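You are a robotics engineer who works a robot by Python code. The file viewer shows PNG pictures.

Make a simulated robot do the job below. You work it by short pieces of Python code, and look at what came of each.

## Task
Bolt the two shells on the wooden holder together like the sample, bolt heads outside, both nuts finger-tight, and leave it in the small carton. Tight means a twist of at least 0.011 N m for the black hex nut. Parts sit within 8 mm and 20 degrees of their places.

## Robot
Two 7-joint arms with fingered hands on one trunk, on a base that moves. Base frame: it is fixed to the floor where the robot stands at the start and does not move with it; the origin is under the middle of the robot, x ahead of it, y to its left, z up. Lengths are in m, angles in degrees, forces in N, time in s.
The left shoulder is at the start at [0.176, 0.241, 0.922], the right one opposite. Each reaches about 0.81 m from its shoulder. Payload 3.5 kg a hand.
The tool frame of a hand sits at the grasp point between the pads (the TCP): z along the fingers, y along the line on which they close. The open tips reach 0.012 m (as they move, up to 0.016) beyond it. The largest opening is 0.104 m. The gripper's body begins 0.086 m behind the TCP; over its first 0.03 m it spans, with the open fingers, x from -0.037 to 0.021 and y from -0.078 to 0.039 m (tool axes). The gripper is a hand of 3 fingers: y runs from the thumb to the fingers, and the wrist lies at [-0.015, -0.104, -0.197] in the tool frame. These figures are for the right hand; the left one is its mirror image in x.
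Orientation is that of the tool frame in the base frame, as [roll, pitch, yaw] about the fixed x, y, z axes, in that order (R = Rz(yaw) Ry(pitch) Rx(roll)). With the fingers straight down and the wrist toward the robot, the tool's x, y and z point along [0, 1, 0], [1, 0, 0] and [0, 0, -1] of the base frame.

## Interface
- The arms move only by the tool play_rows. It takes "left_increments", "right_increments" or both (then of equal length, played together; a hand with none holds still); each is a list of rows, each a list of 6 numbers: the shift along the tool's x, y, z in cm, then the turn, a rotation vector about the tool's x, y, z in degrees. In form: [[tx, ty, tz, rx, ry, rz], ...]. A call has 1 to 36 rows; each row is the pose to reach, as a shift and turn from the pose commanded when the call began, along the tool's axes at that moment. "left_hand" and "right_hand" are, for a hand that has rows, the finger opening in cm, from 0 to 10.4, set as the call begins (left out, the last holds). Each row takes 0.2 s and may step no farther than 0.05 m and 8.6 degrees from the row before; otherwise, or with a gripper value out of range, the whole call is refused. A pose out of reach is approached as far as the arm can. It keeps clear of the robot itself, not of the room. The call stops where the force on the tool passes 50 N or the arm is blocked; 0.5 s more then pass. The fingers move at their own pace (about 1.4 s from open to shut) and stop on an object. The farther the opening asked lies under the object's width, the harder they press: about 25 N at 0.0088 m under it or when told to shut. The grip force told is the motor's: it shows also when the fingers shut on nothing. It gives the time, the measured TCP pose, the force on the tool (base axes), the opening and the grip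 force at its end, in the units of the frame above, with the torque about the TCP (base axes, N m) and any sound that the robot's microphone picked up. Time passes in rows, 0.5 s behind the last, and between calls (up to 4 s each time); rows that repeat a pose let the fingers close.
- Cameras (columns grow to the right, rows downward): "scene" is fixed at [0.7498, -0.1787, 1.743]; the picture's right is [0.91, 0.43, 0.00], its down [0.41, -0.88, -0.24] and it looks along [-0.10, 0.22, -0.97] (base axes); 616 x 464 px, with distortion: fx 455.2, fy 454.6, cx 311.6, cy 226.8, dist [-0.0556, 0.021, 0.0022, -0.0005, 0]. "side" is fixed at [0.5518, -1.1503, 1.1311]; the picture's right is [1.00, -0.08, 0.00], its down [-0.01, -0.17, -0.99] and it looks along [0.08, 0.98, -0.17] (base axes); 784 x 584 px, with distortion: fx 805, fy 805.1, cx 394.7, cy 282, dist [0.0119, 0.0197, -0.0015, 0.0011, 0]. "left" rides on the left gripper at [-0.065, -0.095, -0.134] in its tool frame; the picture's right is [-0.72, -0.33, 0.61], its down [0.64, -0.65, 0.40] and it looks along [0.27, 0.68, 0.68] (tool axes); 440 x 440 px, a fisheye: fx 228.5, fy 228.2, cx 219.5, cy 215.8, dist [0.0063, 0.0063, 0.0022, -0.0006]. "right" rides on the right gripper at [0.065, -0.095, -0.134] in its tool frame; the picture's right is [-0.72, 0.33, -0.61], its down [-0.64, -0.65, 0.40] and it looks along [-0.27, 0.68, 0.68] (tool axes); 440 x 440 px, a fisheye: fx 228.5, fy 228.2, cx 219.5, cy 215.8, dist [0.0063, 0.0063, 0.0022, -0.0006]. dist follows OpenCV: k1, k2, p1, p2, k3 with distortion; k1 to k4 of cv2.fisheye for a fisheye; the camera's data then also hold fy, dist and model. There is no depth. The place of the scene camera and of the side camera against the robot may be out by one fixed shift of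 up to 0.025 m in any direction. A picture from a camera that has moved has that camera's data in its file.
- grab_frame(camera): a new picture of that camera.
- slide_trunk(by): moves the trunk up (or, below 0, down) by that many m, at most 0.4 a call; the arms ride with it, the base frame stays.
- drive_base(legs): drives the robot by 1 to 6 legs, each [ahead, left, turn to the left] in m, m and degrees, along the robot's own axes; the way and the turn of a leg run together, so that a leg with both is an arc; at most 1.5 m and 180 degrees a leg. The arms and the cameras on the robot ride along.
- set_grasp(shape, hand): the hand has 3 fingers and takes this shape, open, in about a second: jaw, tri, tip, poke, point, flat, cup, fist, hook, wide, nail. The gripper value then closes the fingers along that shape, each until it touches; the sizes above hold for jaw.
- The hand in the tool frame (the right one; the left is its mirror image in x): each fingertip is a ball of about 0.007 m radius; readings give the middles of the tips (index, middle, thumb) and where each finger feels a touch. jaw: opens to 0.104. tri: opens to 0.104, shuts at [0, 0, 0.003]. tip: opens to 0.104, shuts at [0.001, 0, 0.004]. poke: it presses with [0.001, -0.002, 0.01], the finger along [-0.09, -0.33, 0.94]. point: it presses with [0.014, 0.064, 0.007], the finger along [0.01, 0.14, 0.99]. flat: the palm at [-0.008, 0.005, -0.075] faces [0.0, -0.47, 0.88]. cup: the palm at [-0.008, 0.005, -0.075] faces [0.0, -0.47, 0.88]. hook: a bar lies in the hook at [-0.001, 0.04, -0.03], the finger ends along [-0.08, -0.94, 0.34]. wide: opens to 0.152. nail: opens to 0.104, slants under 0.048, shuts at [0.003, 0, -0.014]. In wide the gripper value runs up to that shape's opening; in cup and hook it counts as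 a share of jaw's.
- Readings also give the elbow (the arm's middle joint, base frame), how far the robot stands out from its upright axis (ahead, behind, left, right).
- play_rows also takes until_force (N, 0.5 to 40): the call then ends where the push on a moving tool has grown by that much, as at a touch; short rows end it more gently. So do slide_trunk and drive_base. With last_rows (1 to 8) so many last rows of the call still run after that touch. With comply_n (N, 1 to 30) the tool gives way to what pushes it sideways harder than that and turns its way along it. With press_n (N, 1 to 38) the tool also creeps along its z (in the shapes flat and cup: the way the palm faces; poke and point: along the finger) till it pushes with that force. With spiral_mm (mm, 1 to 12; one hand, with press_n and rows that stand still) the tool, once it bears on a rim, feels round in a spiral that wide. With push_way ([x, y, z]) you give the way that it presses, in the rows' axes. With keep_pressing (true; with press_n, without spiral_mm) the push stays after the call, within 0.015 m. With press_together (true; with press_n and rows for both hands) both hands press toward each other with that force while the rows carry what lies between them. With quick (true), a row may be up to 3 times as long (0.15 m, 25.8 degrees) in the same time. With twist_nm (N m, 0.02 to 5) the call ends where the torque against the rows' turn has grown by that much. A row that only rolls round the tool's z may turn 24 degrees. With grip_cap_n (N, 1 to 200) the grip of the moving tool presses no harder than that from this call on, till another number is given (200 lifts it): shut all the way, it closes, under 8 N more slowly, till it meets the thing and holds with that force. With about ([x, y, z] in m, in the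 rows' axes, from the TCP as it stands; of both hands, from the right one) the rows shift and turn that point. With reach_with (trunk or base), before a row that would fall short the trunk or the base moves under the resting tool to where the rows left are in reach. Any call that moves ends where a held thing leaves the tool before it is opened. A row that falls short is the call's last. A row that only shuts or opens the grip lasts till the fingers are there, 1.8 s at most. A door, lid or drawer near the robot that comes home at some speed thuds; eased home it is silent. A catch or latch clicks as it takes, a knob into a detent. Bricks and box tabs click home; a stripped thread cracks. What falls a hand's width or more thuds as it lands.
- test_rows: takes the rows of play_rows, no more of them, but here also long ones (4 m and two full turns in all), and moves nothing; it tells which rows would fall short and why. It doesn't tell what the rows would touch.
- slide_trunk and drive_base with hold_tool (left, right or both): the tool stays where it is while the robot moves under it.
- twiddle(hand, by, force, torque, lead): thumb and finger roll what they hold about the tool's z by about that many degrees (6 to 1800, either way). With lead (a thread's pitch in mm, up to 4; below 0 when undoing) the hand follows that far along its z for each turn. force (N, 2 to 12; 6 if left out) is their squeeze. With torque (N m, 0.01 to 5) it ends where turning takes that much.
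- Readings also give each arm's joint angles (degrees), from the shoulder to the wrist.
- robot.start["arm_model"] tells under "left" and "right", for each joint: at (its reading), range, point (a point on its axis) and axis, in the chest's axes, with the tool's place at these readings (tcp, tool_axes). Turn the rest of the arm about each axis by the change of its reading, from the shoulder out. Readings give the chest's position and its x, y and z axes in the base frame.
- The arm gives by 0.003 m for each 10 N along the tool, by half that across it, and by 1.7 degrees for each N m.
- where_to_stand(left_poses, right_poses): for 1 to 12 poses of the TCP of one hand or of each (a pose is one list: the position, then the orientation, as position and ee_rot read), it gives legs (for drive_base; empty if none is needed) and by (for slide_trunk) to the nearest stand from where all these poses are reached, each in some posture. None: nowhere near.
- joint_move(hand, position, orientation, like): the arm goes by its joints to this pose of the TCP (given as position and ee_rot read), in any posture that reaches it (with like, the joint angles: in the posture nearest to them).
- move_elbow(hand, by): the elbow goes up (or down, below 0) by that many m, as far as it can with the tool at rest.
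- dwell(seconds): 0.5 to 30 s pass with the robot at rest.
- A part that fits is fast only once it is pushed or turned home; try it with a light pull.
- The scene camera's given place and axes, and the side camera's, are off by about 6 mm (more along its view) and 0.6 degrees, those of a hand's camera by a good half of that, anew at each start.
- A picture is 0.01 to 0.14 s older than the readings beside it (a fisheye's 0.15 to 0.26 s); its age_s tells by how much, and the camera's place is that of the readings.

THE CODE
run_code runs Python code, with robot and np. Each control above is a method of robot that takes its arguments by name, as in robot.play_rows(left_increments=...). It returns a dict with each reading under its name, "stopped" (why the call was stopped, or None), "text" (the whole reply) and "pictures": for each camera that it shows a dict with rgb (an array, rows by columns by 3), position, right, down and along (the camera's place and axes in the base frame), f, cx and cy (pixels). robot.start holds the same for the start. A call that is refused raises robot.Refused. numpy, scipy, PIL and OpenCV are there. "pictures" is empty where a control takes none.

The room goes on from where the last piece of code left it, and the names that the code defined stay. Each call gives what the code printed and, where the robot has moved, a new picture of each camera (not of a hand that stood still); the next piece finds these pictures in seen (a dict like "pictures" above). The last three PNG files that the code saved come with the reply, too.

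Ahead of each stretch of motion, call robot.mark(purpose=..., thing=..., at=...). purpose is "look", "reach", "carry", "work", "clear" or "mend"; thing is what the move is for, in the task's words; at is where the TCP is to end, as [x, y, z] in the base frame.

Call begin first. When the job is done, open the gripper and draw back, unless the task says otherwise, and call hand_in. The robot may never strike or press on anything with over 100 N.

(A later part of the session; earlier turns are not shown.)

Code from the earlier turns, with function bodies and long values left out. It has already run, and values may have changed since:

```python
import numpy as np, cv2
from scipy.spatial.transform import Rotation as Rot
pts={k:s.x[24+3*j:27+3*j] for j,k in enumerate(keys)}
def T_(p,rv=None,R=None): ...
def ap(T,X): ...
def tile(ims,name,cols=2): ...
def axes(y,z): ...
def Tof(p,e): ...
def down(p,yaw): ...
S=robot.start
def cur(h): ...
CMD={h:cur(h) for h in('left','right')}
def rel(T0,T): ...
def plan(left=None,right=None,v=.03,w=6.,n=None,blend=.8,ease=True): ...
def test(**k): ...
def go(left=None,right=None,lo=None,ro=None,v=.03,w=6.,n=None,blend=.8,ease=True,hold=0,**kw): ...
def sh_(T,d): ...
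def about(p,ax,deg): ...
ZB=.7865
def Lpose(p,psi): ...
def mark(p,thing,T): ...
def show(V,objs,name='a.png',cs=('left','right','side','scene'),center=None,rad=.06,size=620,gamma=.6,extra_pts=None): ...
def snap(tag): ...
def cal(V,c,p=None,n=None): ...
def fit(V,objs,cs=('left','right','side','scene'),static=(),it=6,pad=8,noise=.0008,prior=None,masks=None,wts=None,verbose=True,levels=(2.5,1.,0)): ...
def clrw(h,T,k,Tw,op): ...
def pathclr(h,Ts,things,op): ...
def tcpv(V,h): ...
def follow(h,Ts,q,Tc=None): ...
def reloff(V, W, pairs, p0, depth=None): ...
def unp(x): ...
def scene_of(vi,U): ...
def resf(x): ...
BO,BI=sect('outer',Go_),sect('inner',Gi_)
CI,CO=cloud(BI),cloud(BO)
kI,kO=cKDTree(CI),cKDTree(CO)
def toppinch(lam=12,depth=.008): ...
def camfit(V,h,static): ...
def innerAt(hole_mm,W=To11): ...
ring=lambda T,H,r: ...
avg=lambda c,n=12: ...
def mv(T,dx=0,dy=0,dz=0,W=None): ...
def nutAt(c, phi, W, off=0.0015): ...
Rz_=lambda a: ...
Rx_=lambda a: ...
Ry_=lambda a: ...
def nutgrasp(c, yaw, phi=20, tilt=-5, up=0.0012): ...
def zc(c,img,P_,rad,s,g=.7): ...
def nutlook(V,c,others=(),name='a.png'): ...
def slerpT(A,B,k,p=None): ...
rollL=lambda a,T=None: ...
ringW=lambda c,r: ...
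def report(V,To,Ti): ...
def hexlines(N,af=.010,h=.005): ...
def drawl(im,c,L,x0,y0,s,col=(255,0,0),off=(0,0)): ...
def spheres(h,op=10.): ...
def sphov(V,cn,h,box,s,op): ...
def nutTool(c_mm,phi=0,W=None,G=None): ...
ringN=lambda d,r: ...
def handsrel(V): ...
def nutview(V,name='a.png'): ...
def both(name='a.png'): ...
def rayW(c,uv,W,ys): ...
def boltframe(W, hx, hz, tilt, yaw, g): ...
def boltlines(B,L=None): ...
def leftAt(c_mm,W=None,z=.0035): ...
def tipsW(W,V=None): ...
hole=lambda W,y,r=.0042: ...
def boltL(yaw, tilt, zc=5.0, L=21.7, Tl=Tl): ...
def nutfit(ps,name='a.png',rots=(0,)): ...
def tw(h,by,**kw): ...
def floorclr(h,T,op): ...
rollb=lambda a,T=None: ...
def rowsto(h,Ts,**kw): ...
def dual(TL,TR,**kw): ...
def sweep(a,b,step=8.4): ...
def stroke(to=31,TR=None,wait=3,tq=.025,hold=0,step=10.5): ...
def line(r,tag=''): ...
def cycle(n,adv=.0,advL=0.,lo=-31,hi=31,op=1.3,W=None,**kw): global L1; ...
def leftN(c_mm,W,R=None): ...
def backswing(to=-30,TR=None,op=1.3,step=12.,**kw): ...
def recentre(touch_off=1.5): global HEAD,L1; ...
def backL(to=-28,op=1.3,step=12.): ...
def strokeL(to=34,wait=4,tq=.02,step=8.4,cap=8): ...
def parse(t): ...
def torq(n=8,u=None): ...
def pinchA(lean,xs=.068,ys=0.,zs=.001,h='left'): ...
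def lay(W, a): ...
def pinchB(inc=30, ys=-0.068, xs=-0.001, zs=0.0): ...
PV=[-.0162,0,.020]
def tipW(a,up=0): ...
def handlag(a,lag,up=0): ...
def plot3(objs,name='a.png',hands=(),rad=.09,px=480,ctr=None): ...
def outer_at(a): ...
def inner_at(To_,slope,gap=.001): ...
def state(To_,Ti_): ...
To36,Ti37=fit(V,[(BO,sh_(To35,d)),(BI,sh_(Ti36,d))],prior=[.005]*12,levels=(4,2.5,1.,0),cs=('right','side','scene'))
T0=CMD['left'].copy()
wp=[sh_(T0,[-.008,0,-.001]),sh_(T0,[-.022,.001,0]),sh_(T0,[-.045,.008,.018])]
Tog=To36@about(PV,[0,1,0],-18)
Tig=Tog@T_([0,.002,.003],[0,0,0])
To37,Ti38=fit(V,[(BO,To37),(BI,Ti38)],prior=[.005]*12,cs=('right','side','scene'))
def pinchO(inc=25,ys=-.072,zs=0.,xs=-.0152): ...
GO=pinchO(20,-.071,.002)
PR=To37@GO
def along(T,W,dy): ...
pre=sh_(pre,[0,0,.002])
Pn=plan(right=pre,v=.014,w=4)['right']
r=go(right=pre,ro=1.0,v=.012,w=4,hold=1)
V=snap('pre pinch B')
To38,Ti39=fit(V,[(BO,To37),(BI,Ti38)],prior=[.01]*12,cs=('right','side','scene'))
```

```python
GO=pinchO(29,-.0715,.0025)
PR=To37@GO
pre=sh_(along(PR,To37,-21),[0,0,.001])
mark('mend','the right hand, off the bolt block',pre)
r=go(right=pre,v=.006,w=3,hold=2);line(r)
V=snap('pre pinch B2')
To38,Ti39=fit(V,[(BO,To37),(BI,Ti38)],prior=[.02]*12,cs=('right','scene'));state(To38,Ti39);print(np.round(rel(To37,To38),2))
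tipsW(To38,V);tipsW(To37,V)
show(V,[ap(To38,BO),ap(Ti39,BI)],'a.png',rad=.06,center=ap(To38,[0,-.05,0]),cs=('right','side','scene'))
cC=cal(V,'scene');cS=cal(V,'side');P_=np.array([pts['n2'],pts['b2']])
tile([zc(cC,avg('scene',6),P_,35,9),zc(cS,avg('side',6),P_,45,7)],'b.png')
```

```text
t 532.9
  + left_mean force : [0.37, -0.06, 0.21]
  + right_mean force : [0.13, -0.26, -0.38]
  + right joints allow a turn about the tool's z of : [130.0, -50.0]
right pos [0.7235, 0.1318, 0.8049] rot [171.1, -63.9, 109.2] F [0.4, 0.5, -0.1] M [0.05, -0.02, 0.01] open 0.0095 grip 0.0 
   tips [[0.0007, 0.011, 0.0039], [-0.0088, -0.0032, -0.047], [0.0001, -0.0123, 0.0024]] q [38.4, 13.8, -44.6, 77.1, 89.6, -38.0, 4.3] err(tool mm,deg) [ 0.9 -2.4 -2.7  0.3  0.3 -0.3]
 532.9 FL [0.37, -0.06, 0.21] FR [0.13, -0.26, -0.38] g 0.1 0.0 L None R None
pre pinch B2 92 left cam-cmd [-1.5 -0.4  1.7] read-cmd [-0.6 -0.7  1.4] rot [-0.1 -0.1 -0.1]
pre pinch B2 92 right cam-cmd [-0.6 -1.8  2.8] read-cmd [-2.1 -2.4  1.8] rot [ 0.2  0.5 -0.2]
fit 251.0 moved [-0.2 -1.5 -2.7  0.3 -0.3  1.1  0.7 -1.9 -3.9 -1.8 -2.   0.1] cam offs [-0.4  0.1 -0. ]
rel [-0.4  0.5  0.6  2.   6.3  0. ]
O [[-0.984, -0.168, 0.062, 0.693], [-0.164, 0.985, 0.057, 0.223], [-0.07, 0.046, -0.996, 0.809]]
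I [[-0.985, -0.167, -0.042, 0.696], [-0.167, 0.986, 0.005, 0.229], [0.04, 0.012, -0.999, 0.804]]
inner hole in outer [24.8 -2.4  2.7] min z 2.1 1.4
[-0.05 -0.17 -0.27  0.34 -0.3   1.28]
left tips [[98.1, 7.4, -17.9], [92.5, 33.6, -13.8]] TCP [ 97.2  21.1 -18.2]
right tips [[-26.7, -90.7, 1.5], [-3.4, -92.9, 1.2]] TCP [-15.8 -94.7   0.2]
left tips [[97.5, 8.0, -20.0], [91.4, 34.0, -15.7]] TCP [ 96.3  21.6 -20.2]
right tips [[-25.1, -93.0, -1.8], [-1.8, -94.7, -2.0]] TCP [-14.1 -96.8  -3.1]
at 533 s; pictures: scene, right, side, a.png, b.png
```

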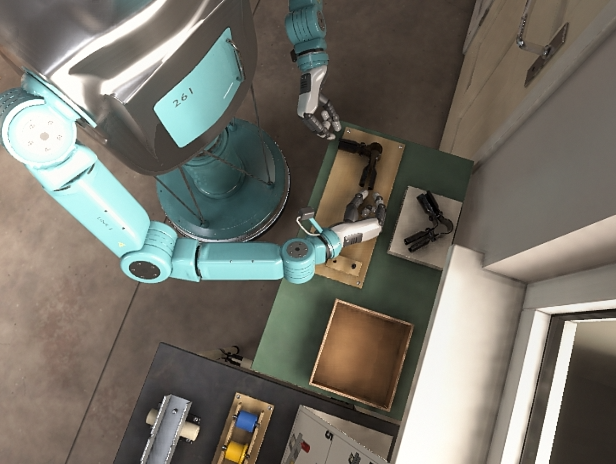

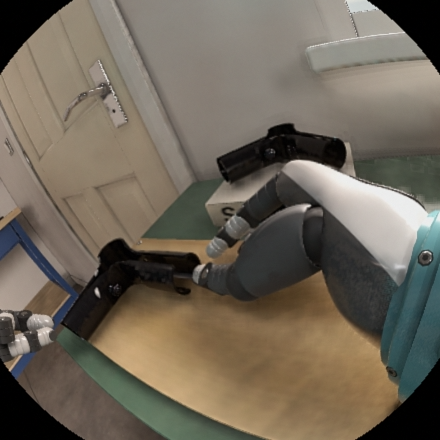

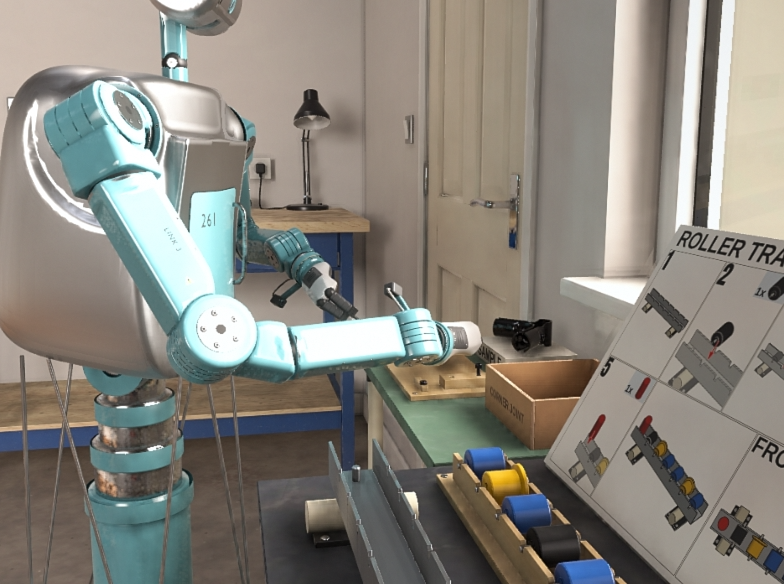

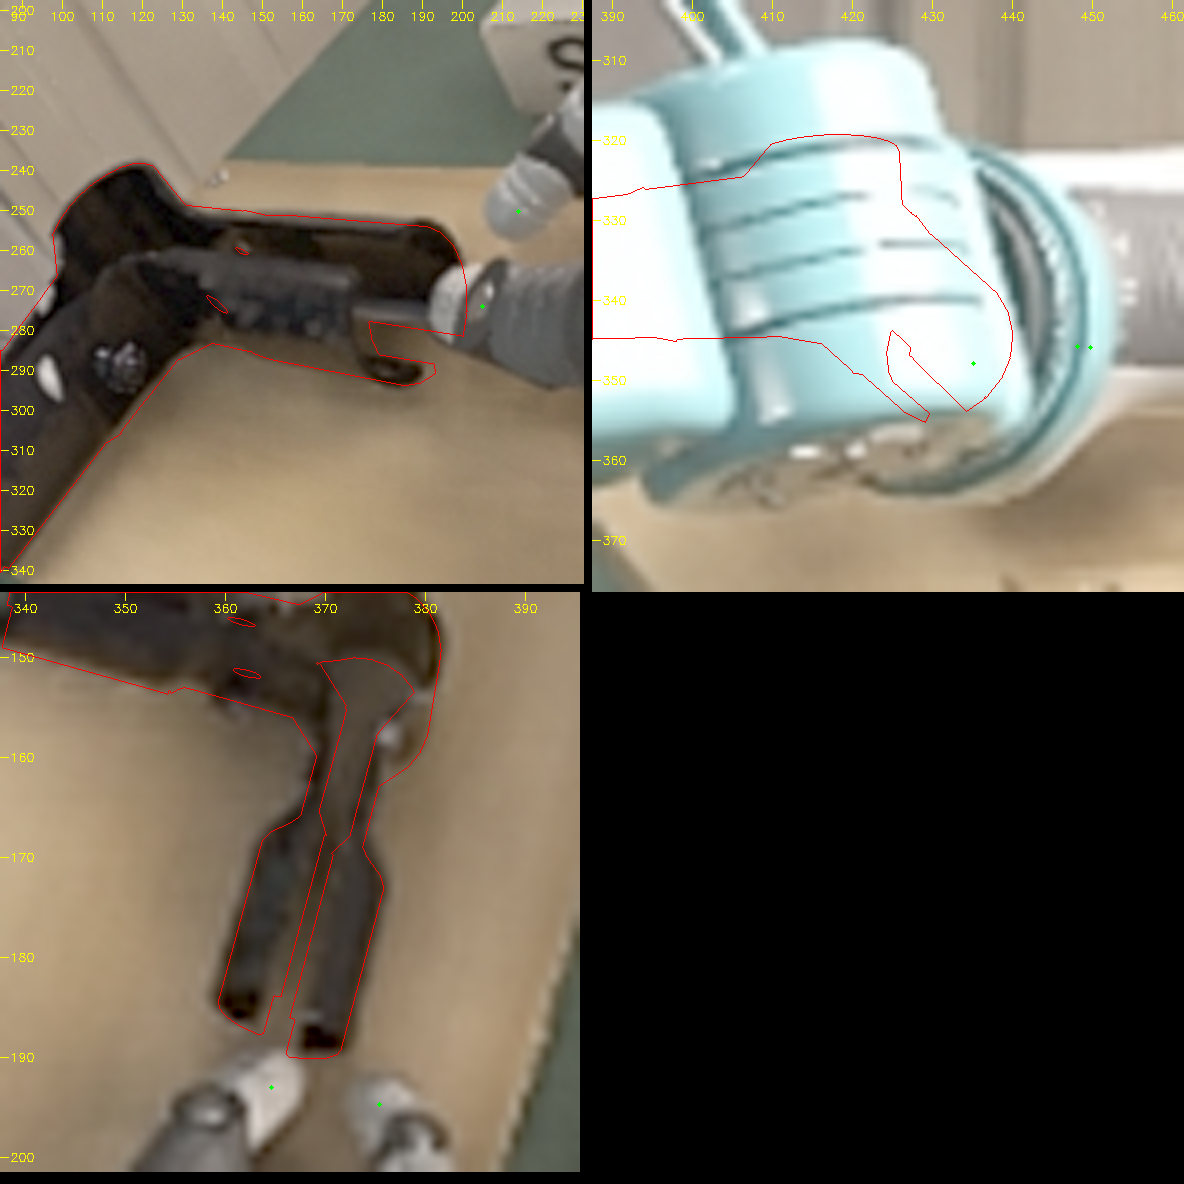

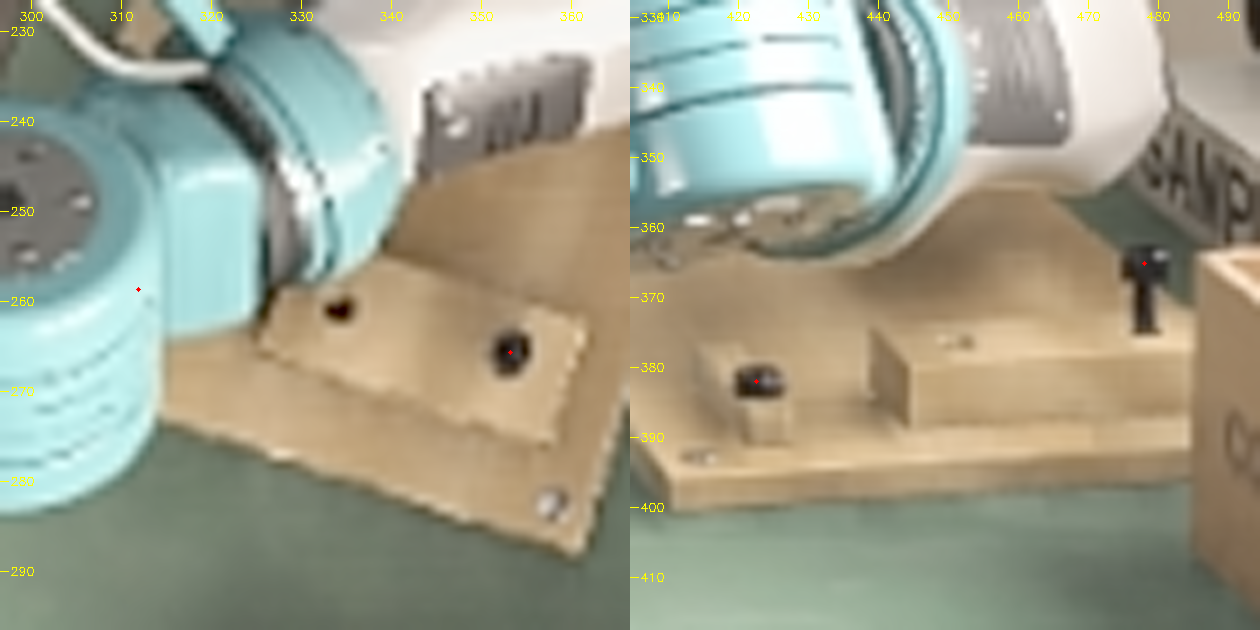

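```python
PR=sh_(mv(CMD['right'],-.6,22.5,0,To37),[0,0,-.003])
mark('reach','the outer shell by its free leg',PR)
r=go(right=PR,v=.005,w=3,until_force=3)
if not r['stopped']:
    r=rowsto('right',[PR],right_hand=0,grip_cap_n=14);line(r);print(r['right_opening'],r['right_fingertips'])
V=snap('pinch B')
To39,Ti40=fit(V,[(BO,To37),(BI,Ti38)],prior=[.02]*12,cs=('right','scene'));state(To39,Ti40);print(np.round(rel(To37,To39),2))
tipsW(To39,V)
show(V,[ap(To39,BO),ap(Ti40,BI)],'a.png',rad=.07,center=ap(To39,[0.02,-.04,0]),cs=('right','scene'))
```

```text
t 534.8
  + right joints allow a turn about the tool's z of : [0.0, -50.0]
right pos [0.7193, 0.1553, 0.8039] rot [171.0, -64.0, 109.2] F [-0.2, -0.7, 0.6] M [-0.01, -0.03, 0.02] open 0.0095 grip 0.1 
   tips [[0.0007, 0.011, 0.0039], [-0.0088, -0.0032, -0.047], [0.0001, -0.0123, 0.0024]] q [38.0, 11.9, -46.4, 77.7, 86.1, -35.8, 7.3] err(tool mm,deg) [ 2.2 -2.6 -1.8  0.2  0.4 -0.3]
t 536.2
  + left_mean force : [0.04, -0.09, -0.2]
  + right_mean force : [0.03, 0.03, -0.17]
  + right_touch : [[0.0041, 0.002, 0.0041], None, [0.0004, -0.0011, 0.0024]]
  + right joints allow a turn about the tool's z of : [0.0, -50.0]
 536.2 FL [0.04, -0.09, -0.2] FR [0.03, 0.03, -0.17] g 0.0 14.0 L None R [[4, 2, 4], None, [0, -1, 2]]
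0.0 [[0.0026, 0.0061, 0.0048], [-0.0088, -0.0021, -0.0518], [0.0019, -0.006, 0.0022]]
pinch B 93 left cam-cmd [-1.5 -0.4  1.7] read-cmd [-0.6 -0.7  1.4] rot [-0.1 -0.1 -0.1]
pinch B 93 right cam-cmd [-2.8 -1.2  2.7] read-cmd [-2.5 -1.1  2.3] rot [ 0.3  0.4 -0.1]
fit 317.8 moved [ 1.7 -1.3 -3.3  3.2 -1.   2.9  2.1 -1.  -3.4 -1.7 -3.   0.1] cam offs [0.1 0.2 0.2]
rel [-0.3  0.6  0.6 -1.3  6.1 -2.2]
O [[-0.988, -0.128, 0.085, 0.692], [-0.129, 0.992, 0.002, 0.223], [-0.085, -0.009, -0.996, 0.809]]
I [[-0.986, -0.168, -0.023, 0.695], [-0.168, 0.986, 0.007, 0.23], [0.021, 0.011, -1.0, 0.804]]
inner hole in outer [24.7 -2.1  3. ] min z 0.7 1.4
[ 0.1  -0.2  -0.28  3.67 -1.13  3.32]
left tips [[96.5, 3.2, -19.6], [91.9, 29.7, -16.9]] TCP [ 96.1  16.8 -20.7]
right tips [[-23.9, -64.5, 7.1], [-12.0, -67.9, 6.4]] TCP [-18.1 -70.3   7.3]
at 536 s; pictures: scene, right, side, a.png
```

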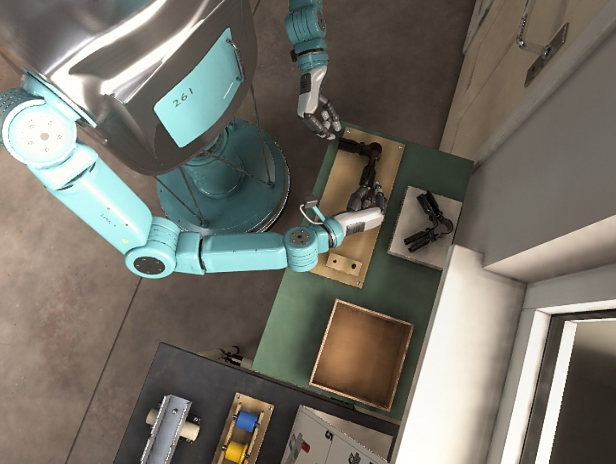

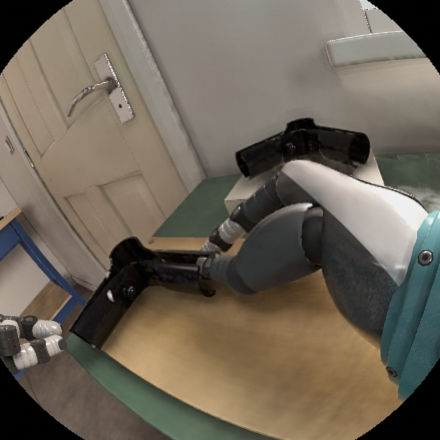

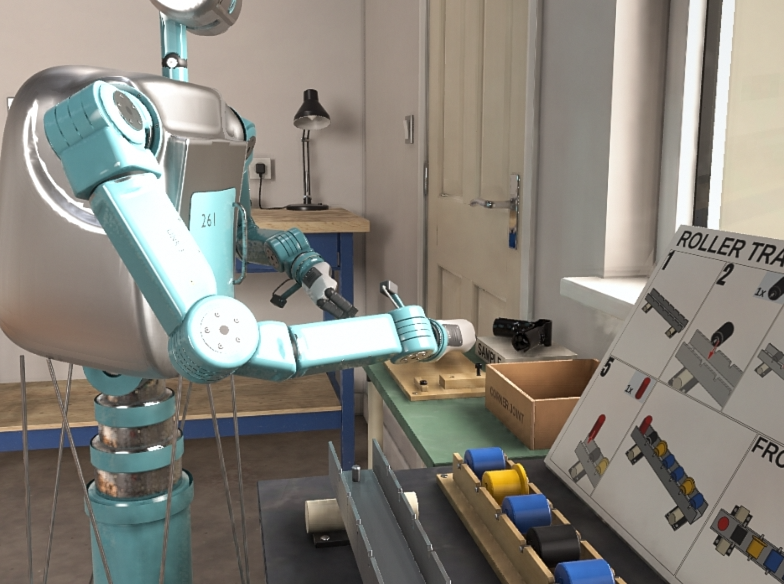

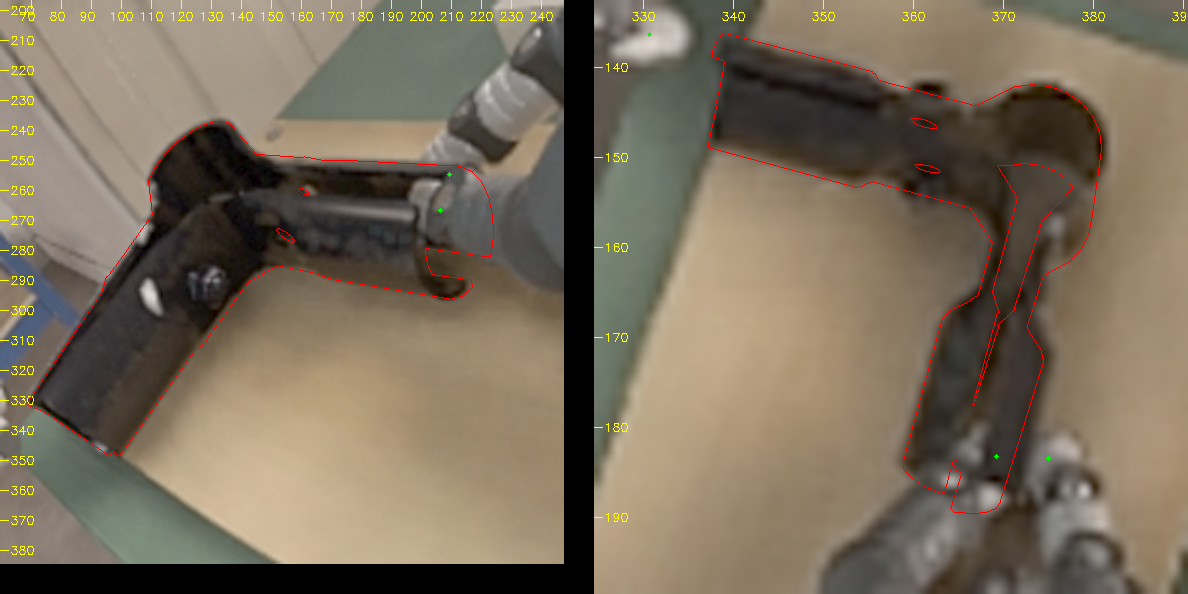

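```python
tipsW(To37,V)
FLP=T_([0,0,0],R=np.array([[0,-1,0],[-1,0,0],[0,0,-1.]]))
Wf=Lpose([.665,.221,ZB+.0162],-5);Tf=Wf@FLP
Tact=sh_(CMD['right'],[-.0025,-.001,.0023])
GR=np.linalg.inv(To37)@Tact
yaw0=np.degrees(np.arctan2(-To37[1,0],-To37[0,0]));print('yaw0',yaw0)
Rlev=lambda yaw:Rz_(yaw)@np.diag([-1.,1,-1])
tilt0=Rot.from_matrix(Rlev(yaw0).T@To37[:3,:3]).as_rotvec()
def flipT(th,yaw,xy,lift):
    R=Rlev(yaw)@Rot.from_rotvec(tilt0*(1-th/90)).as_matrix()@Rx_(th)
    T=T_([xy[0],xy[1],.8],R=R);T[2,3]+=ZB+lift-ap(T,CO[::5])[:,2].min();return T
keys=[(12,yaw0,(.696,.225),.001),(30,yaw0,(.703,.226),.001),(50,yaw0+4,(.706,.227),.0015),(70,yaw0+18,(.700,.227),.002),(86,yaw0+38,(.688,.225),.003),(90,yaw0+58,(.675,.223),.003),(90,87,(.665,.221),.002)]
OT=[flipT(*k) for k in keys];print(np.round(rel(Tf,OT[-1]),1))
wp=[sh_(T@GR,[.001,0,-.001]) for T in OT]
o=test(right=wp,v=.012,w=5)
Pn=plan(right=wp,v=.012,w=5)['right']
print([int(x[2]) for x in follow('right',Pn,S['right_joint angles'])]);print([floorclr('right',T,0) for T in Pn])
print('left tips vs outer',[clrw('left',CMD['left'],kO,T,12) for T in OT])
def body(h,T):
    s=spheres(h,5);e=np.array([[-15,-104,-197,50],[-10,-70,-160,42],[65,-95,-134,22],[-5,-30,-110,35]])/1000
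    if h=='left':e[:,0]*=-1
    s=np.r_[s,e];return ap(T,s[:,:3]),s[:,3]
def hh_(TL,TR):
    a,ra=body('left',TL);b,rb=body('right',TR);return round(float((np.linalg.norm(a[:,None]-b[None],axis=2)-ra[:,None]-rb[None]).min()*1000))
print('hands',[hh_(CMD['left'],T) for T in Pn[::2]])
```

```text
left tips [[97.5, 8.0, -20.1], [91.4, 34.0, -15.8]] TCP [ 96.3  21.6 -20.3]
right tips [[-19.1, -68.1, -0.3], [-7.0, -70.8, -0.9]] TCP [-13.  -73.6  -0.3]
yaw0 10.779358611801511
[-0.  -0.2 -0.  -0.  -2.  -0. ]
34 every row is in reach
right fingertips at the last pose, as now bent (base frame): [[0.666, 0.237, 0.875], [0.647, 0.23, 0.931], [0.664, 0.226, 0.877]]
[34, 35, 36, 37, 37, 37, 37, 36, 35, 33, 31, 29, 27, 25, 23, 22, 19, 17, 16, 16, 15, 14, 14, 14, 16, 17, 19, 20, 22, 23, 24, 25, 25, 25]
[6.6, 9.2, 13.0, 18.2, 24.3, 31.0, 37.4, 43.8, 49.8, 54.9, 59.8, 64.6, 69.1, 72.2, 74.3, 76.4, 78.6, 80.5, 81.4, 81.6, 81.9, 82.1, 82.4, 82.4, 82.2, 81.9, 81.6, 81.4, 81.1, 80.9, 80.7, 80.6, 80.5, 80.4]
left tips vs outer [10.9, 18.4, 20.9, 22.0, 42.1, 51.5, 41.2]
hands [116, 116, 116, 117, 119, 119, 113, 104, 94, 78, 60, 45, 39, 38, 47, 57, 64]
at 536 s; pictures: scene, side
```

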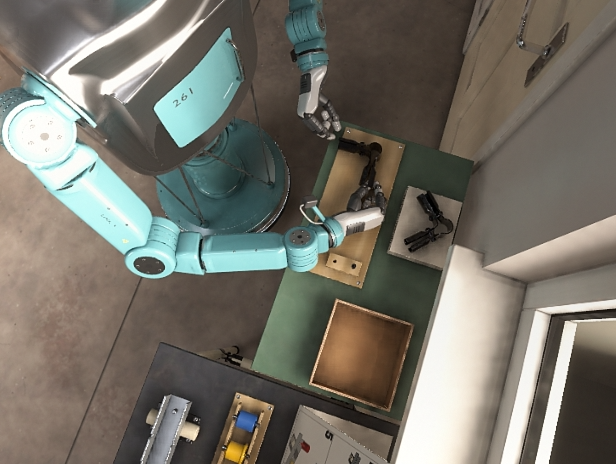

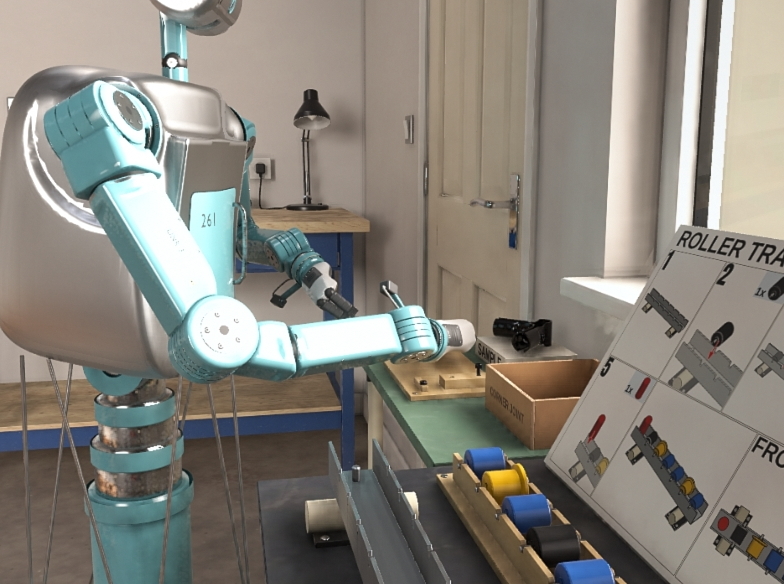

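```python
mark('carry','the bolted shells, stood up on the first leg',wp[-1])
r=go(right=wp,v=.012,w=5,hold=1);line(r)
V=snap('flipped')
To40,Ti41=fit(V,[(BO,Wf),(BI,Wf@T_([-.006,0,0],[0,0,0]))],prior=[.005]*12,levels=(4,2.5,1.,0));state(To40,Ti41);print(np.round(rel(Wf,To40),2))
tipsW(To40,V)
show(V,[ap(To40,BO),ap(Ti41,BI)],'a.png',rad=.085)
plot3([ap(To40,CO),ap(Ti41,CI)],'b.png',hands=[('right',tcpv(V,'right'),-.5)]);
```

```text
t 543.4
  + right_touch : [[0.0028, 0.001, 0.005], None, [0.0011, -0.0017, 0.0023]]
  + right joints allow a turn about the tool's z of : [80.0, -90.0]
right pos [0.6658, 0.2325, 0.8813] rot [179.7, 28.8, 177.1] F [-1.0, -0.2, -1.0] M [0.02, 0.03, -0.03] open 0.0 grip 14.2 
   tips [[0.0019, 0.0056, 0.0052], [-0.0082, -0.0021, -0.0584], [0.0011, -0.006, 0.0024]] q [86.3, 3.7, -93.9, 102.7, 45.7, -51.6, 1.7] err(tool mm,deg) [-1.  -1.7 -4.1 -0.3  0.2 -0.1]
 543.4 FL [0.0, 0.5, 0.1] FR [-1.0, -0.2, -1.0] g 0.1 14.2 L None R [[3, 1, 5], None, [1, -2, 2]]
flipped 94 left cam-cmd [-1.4 -0.4  1.7] read-cmd [-0.6 -0.7  1.4] rot [-0.1 -0.1 -0.1]
flipped 94 right cam-cmd [-1.3 -0.8  4.2] read-cmd [-1.2 -1.6  4.1] rot [-0.5  0.1  0. ]
fit 256.6 moved [ 2.4 -1.3 -3.1  8.  -0.8 -1.4  1.1  0.9 -5.5  6.1 -0.1 -0.6] cam offs [ 0.3  0.6 -0.4 -0.3 -0.8 -0.2]
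rel [-0.7  0.2 -0.2 -2.2  0.8  0.8]
O [[-0.017, -0.074, -0.997, 0.666], [-0.027, 0.997, -0.073, 0.22], [0.999, 0.026, -0.019, 0.805]]
I [[-0.003, -0.035, -0.999, 0.668], [-0.013, 0.999, -0.035, 0.222], [1.0, 0.013, -0.003, 0.798]]
inner hole in outer [21.4 -5.3 -1.7] min z 0.6 14.4
[ 0.27 -0.11 -0.13  9.2  -0.94 -1.58]
left tips [[16.2, -0.0, 71.5], [12.8, 26.6, 68.2]] TCP [16.8 13.6 71.9]
right tips [[69.8, 20.2, -3.0], [72.9, 8.8, -0.9]] TCP [75.4 14.8 -1.5]
at 543 s; pictures: scene, right, side, a.png, b.png
```

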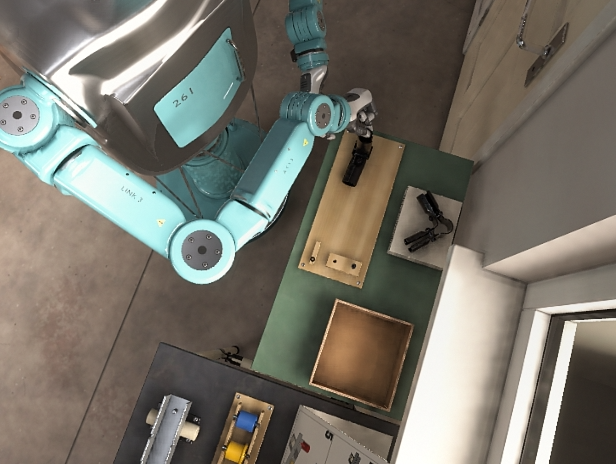

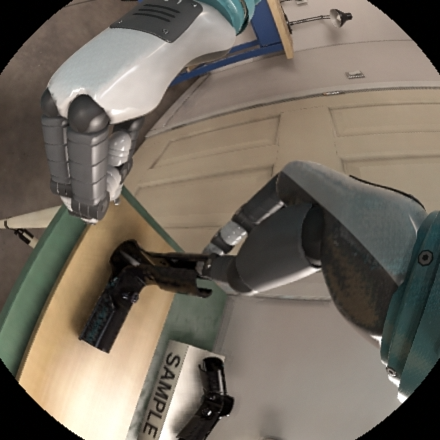

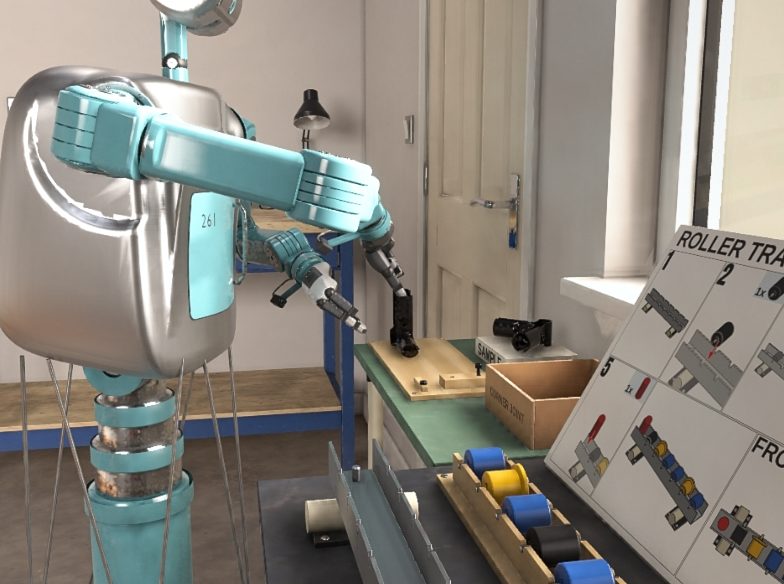

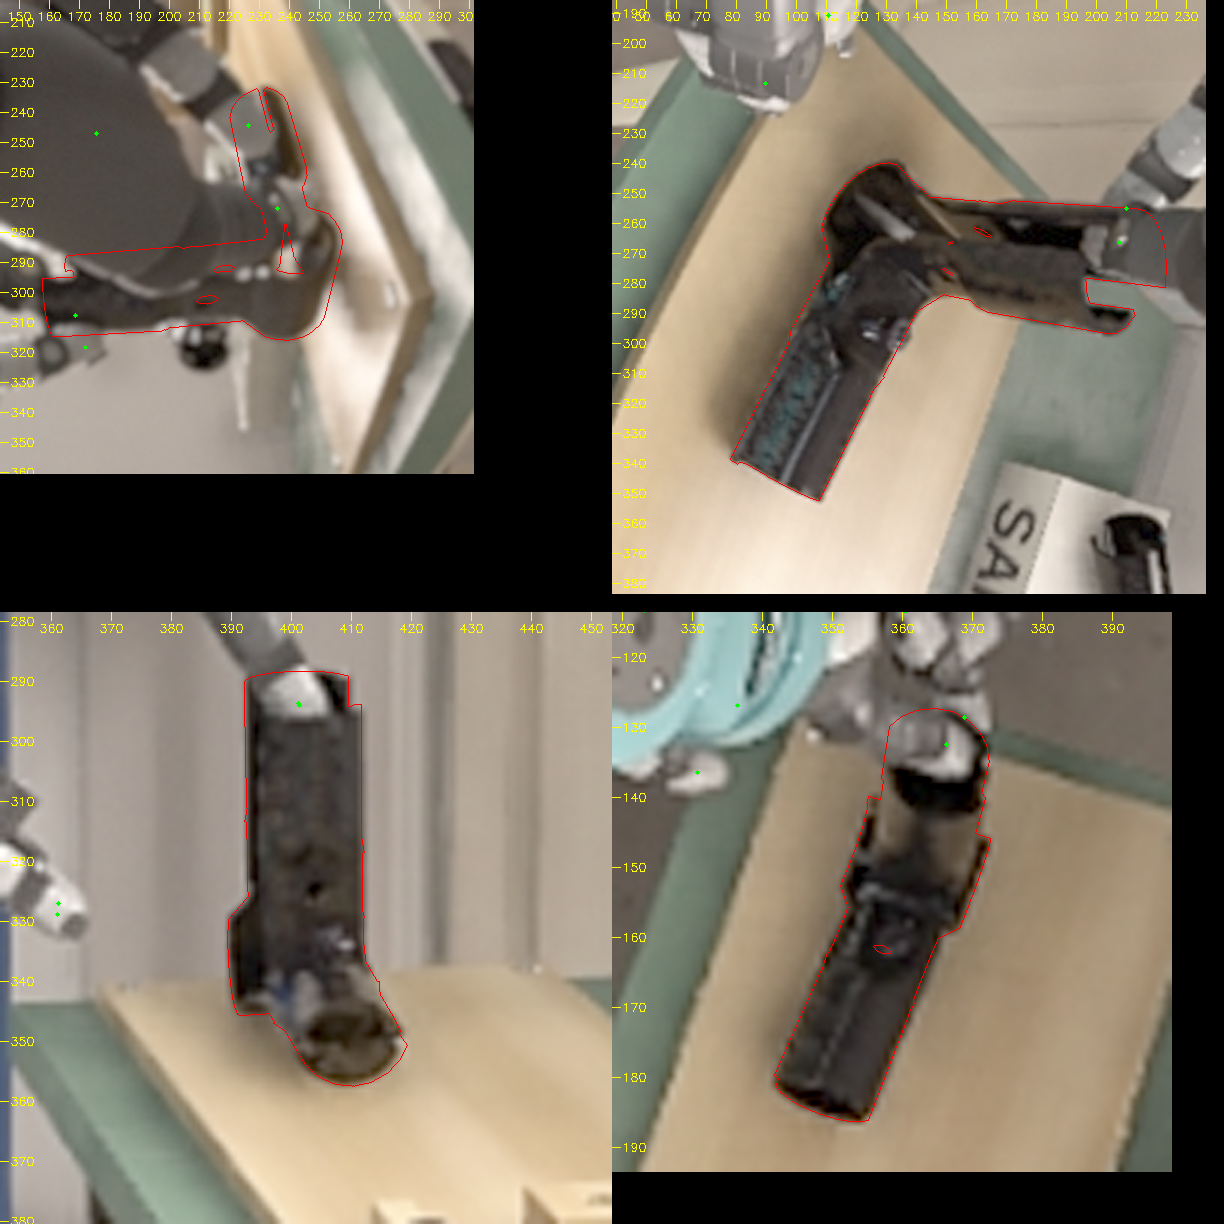

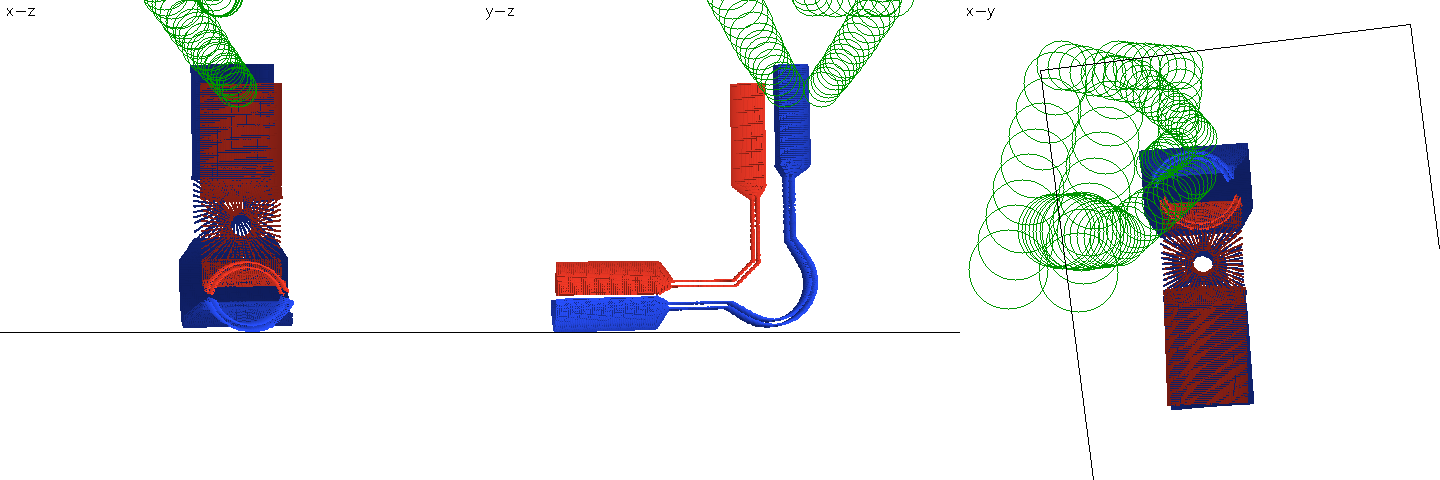

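```python
T1=sh_(about([.666,.22,0],[0,0,1],-10.5)@CMD['right'],[0,0,-.0005]);T2=sh_(T1,[0,0,-.004])
mark('carry','the bolted shells, set down at the working place',T2)
r=go(right=[T1,T2],v=.004,w=2.5,hold=1);line(r)
V=snap('set down')
To41,Ti42=fit(V,[(BO,Wf),(BI,Wf@np.linalg.inv(To40)@Ti41)],prior=[.01]*12);state(To41,Ti42);print(np.round(rel(Wf,To41),2))
tipsW(To41,V)
show(V,[ap(To41,BO),ap(Ti42,BI)],'a.png',rad=.075)
```

```text
t 545.1
  + right_touch : [[0.0016, 0.0016, 0.0043], None, [0.0014, -0.0003, 0.0012]]
  + right joints allow a turn about the tool's z of : [60.0, -80.0]
right pos [0.6667, 0.2336, 0.8784] rot [179.3, 29.0, 166.3] F [1.1, 0.6, 4.0] M [-0.01, 0.01, 0.05] open 0.0 grip 14.5 
   tips [[0.0019, 0.0056, 0.0052], [-0.0082, -0.0021, -0.0584], [0.0005, -0.0062, 0.0014]] q [83.5, 0.8, -92.8, 103.0, 36.6, -60.8, 13.8] err(tool mm,deg) [-0.3 -0.8 -6.3 -0.6 -0.   0.2]
 545.1 FL [0.4, -0.1, -0.8] FR [1.1, 0.6, 4.0] g 0.0 14.5 L None R [[2, 2, 4], None, [1, 0, 1]]
set down 95 left cam-cmd [-1.6 -0.4  1.7] read-cmd [-0.7 -0.7  1.4] rot [-0.1 -0.1 -0.1]
set down 95 right cam-cmd [-1.  -1.1  5.6] read-cmd [-2.9 -0.1  5.7] rot [-0.4  0.   0.1]
fit 261.9 moved [ 2.3 -2.9 -3.7  1.  -2.3 -0.6  0.9 -2.3 -5.5  2.3 -3.2 -0.7] cam offs [ 0.1  0.1 -0.1 -0.2  0.2 -0.1]
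rel [-0.9  0.2 -0.3 -0.6 -0.3  0.8]
O [[-0.046, 0.068, -0.997, 0.669], [-0.009, 0.998, 0.068, 0.218], [0.999, 0.012, -0.046, 0.805]]
I [[-0.05, 0.079, -0.996, 0.672], [0.005, 0.997, 0.079, 0.22], [0.999, -0.001, -0.05, 0.796]]
inner hole in outer [19.9 -4.9 -2.8] min z 1.5 12.9
[ 0.25 -0.27 -0.4   1.09 -2.61 -0.72]
left tips [[18.8, -9.3, 73.3], [15.9, 17.7, 73.9]] TCP [19.7  4.2 75.6]
right tips [[67.3, 21.0, -3.4], [71.5, 9.5, -1.0]] TCP [72.9 15.7 -1.9]
at 545 s; pictures: scene, right, side, a.png
```

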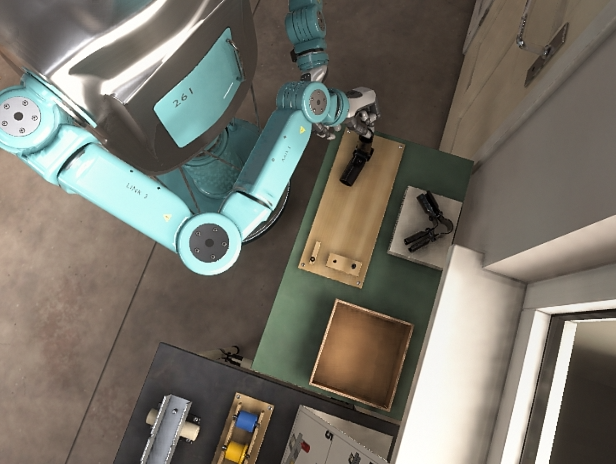

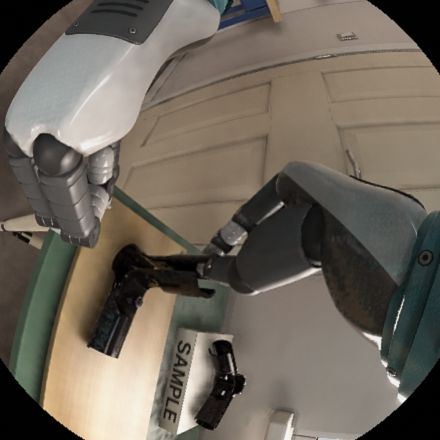

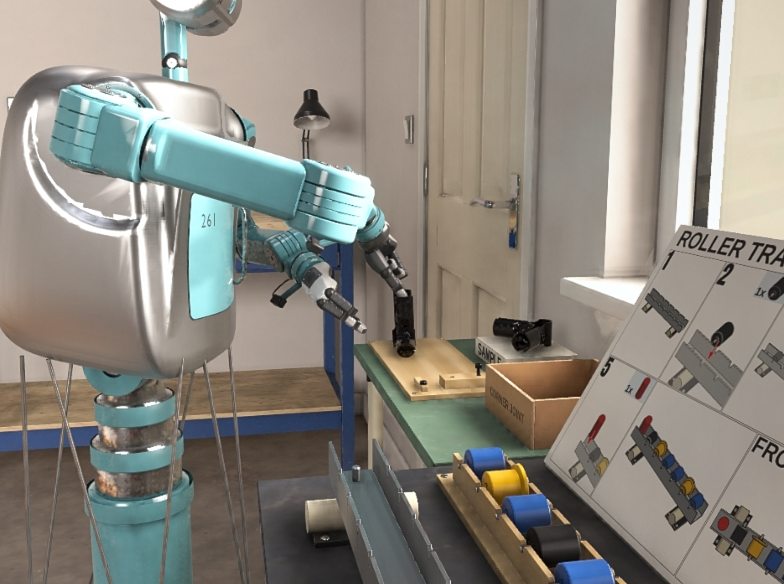

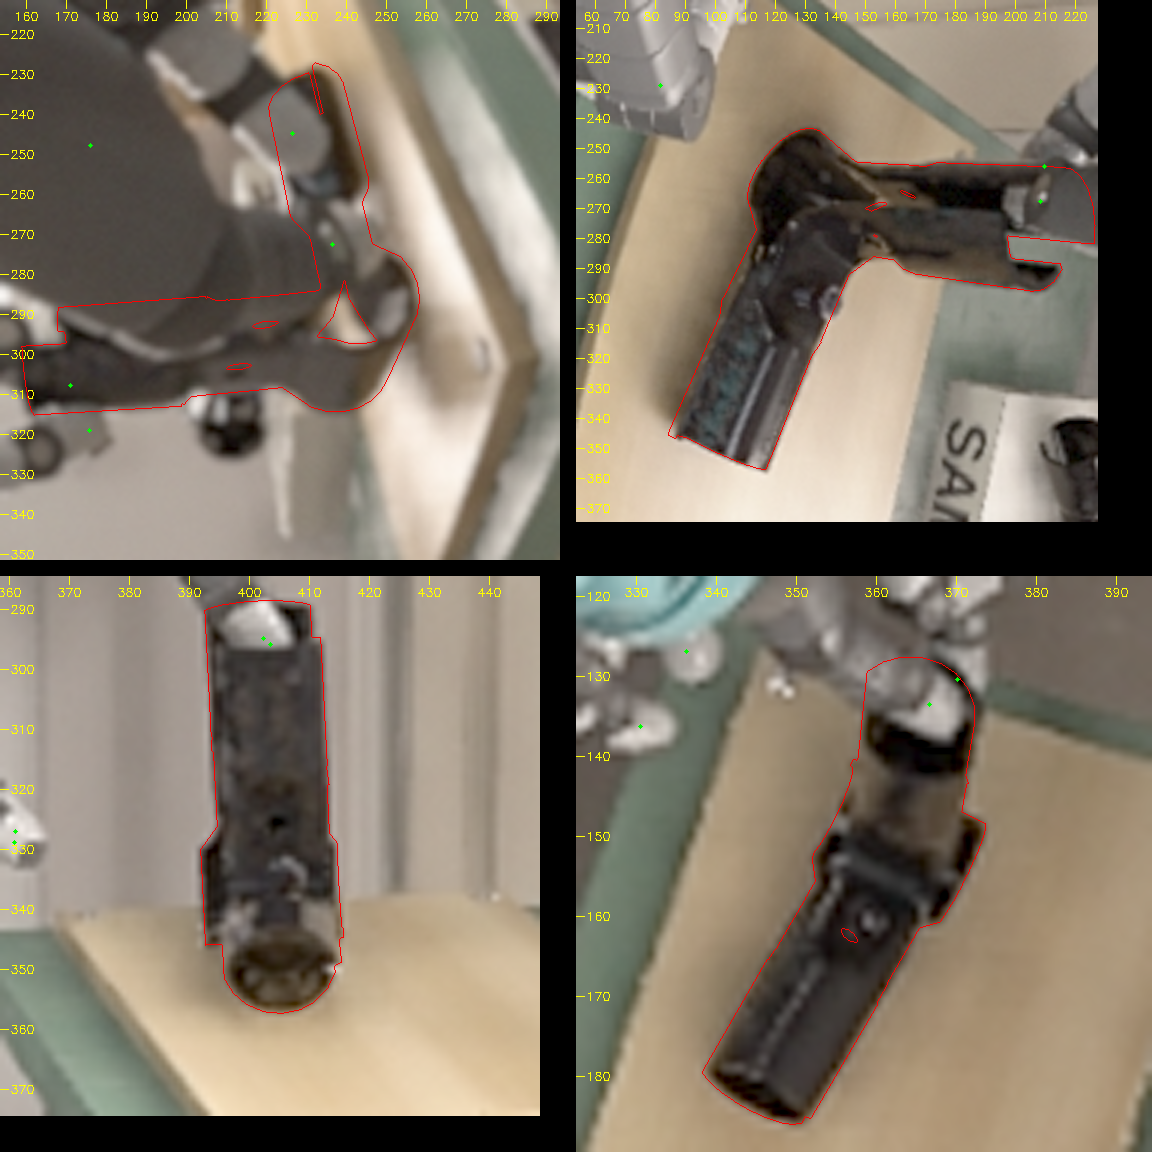

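```python
print(pts['b2'],pts.get('b1'))
PARK=Tof([0.664,-0.114,0.897],[179.7,21.9,149.8])
T0=CMD['right'].copy()
Rup=sh_(T0,[0.001,0,.034]);Rmid=slerpT(Rup,PARK,.35);Rmid[2,3]=.935
PARK2=sh_(PARK,[-.03,-.03,.01])
B2=down(pts['b2']+[0,0,.0043],-45);B2pre=sh_(B2,[0,0,.035])
L0=CMD['left'].copy()
La=slerpT(L0,B2pre,.22);La[:3,3]=[.600,.185,.87]
Lb=slerpT(L0,B2pre,.6);Lb[:3,3]=[.655,.08,.905]
Lc=slerpT(L0,B2pre,.92);Lc[:3,3]=[.738,-.008,.885]
PnR=plan(right=[Rup,Rmid,PARK2],v=.028,w=6)['right'];PnL=plan(left=[La,Lb,Lc,B2pre],v=.028,w=6)['left']
print(len(PnR),len(PnL))
lag=9
TR=PnR+[PnR[-1]]*(lag+len(PnL)-len(PnR));TL=[L0]*lag+PnL
print('hands',[hh_(a,b) for a,b in zip(TL,TR)])
pathclr('left',PnL,[('O',kO,To41),('I',kI,Ti42)],19);pathclr('right',PnR[:8],[('O',kO,To41),('I',kI,Ti42)],9)
print([int(x[2]) for x in follow('left',PnL+[B2],S['left_joint angles'])],[round(x[1],3) for x in follow('left',PnL+[B2],S['left_joint angles'])][-3:])
o=robot.test_rows(left_increments=[rel(L0,T) for T in TL+[B2]],right_increments=[rel(T0,T) for T in TR+[TR[-1]]]);print(o['text'])
```

```text
[ 0.75487766 -0.02279489  0.8154    ] [ 0.71489291 -0.02786489  0.8154    ]
19 16
hands [51, 62, 78, 91, 100, 109, 121, 132, 143, 148, 148, 141, 133, 126, 122, 118, 114, 109, 105, 100, 97, 94, 78, 70, 67]
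O [45.1, 47.1, 46.1, 48.0, 54.9, 67.7, 83.0, 92.8, 102.6, 108.1, 117.9, 131.7, 146.6, 155.0, 158.5, 160.1]
I [51.6, 51.0, 47.8, 47.0, 49.5, 58.8, 74.1, 82.9, 91.7, 100.3, 112.4, 128.0, 144.2, 153.7, 157.3, 159.0]
holder [26.4, 37.7, 54.6, 69.7, 78.8, 86.1, 93.5, 100.6, 102.9, 99.8, 95.9, 92.1, 86.5, 74.9, 63.6, 57.4]
O [0.3, 1.8, 8.9, 18.4, 37.9, 61.0, 84.1, 106.1]
I [1.6, 9.7, 17.5, 25.3, 35.2, 54.7, 76.9, 97.3]
holder [82.7, 95.5, 108.7, 117.3, 123.2, 129.0, 134.5, 136.3]
[0, 0, 0, 0, 0, 0, 4, 9, 16, 23, 28, 31, 32, 30, 29, 29, 29] [np.float64(0.0), np.float64(0.0), np.float64(0.0)]
left hand would fall short: row 10, 11, 12, 13, 14, 15, 16, 17, 18 (row 10: joint 4 at its end (1 is at the shoulder); short by 0.007 m and 1.0 degrees; another posture of the arm reaches the last pose; with reach_with the robot looks for a place from which the rows are in reach)
left fingertips at the last pose, as now bent (base frame): [[0.763, -0.034, 0.817], [0.757, -0.015, 0.869], [0.744, -0.014, 0.818]]
right fingertips at the last pose, as now bent (base frame): [[0.635, -0.142, 0.904], [0.62, -0.142, 0.967], [0.631, -0.152, 0.907]]
at 545 s; pictures: scene, side
```

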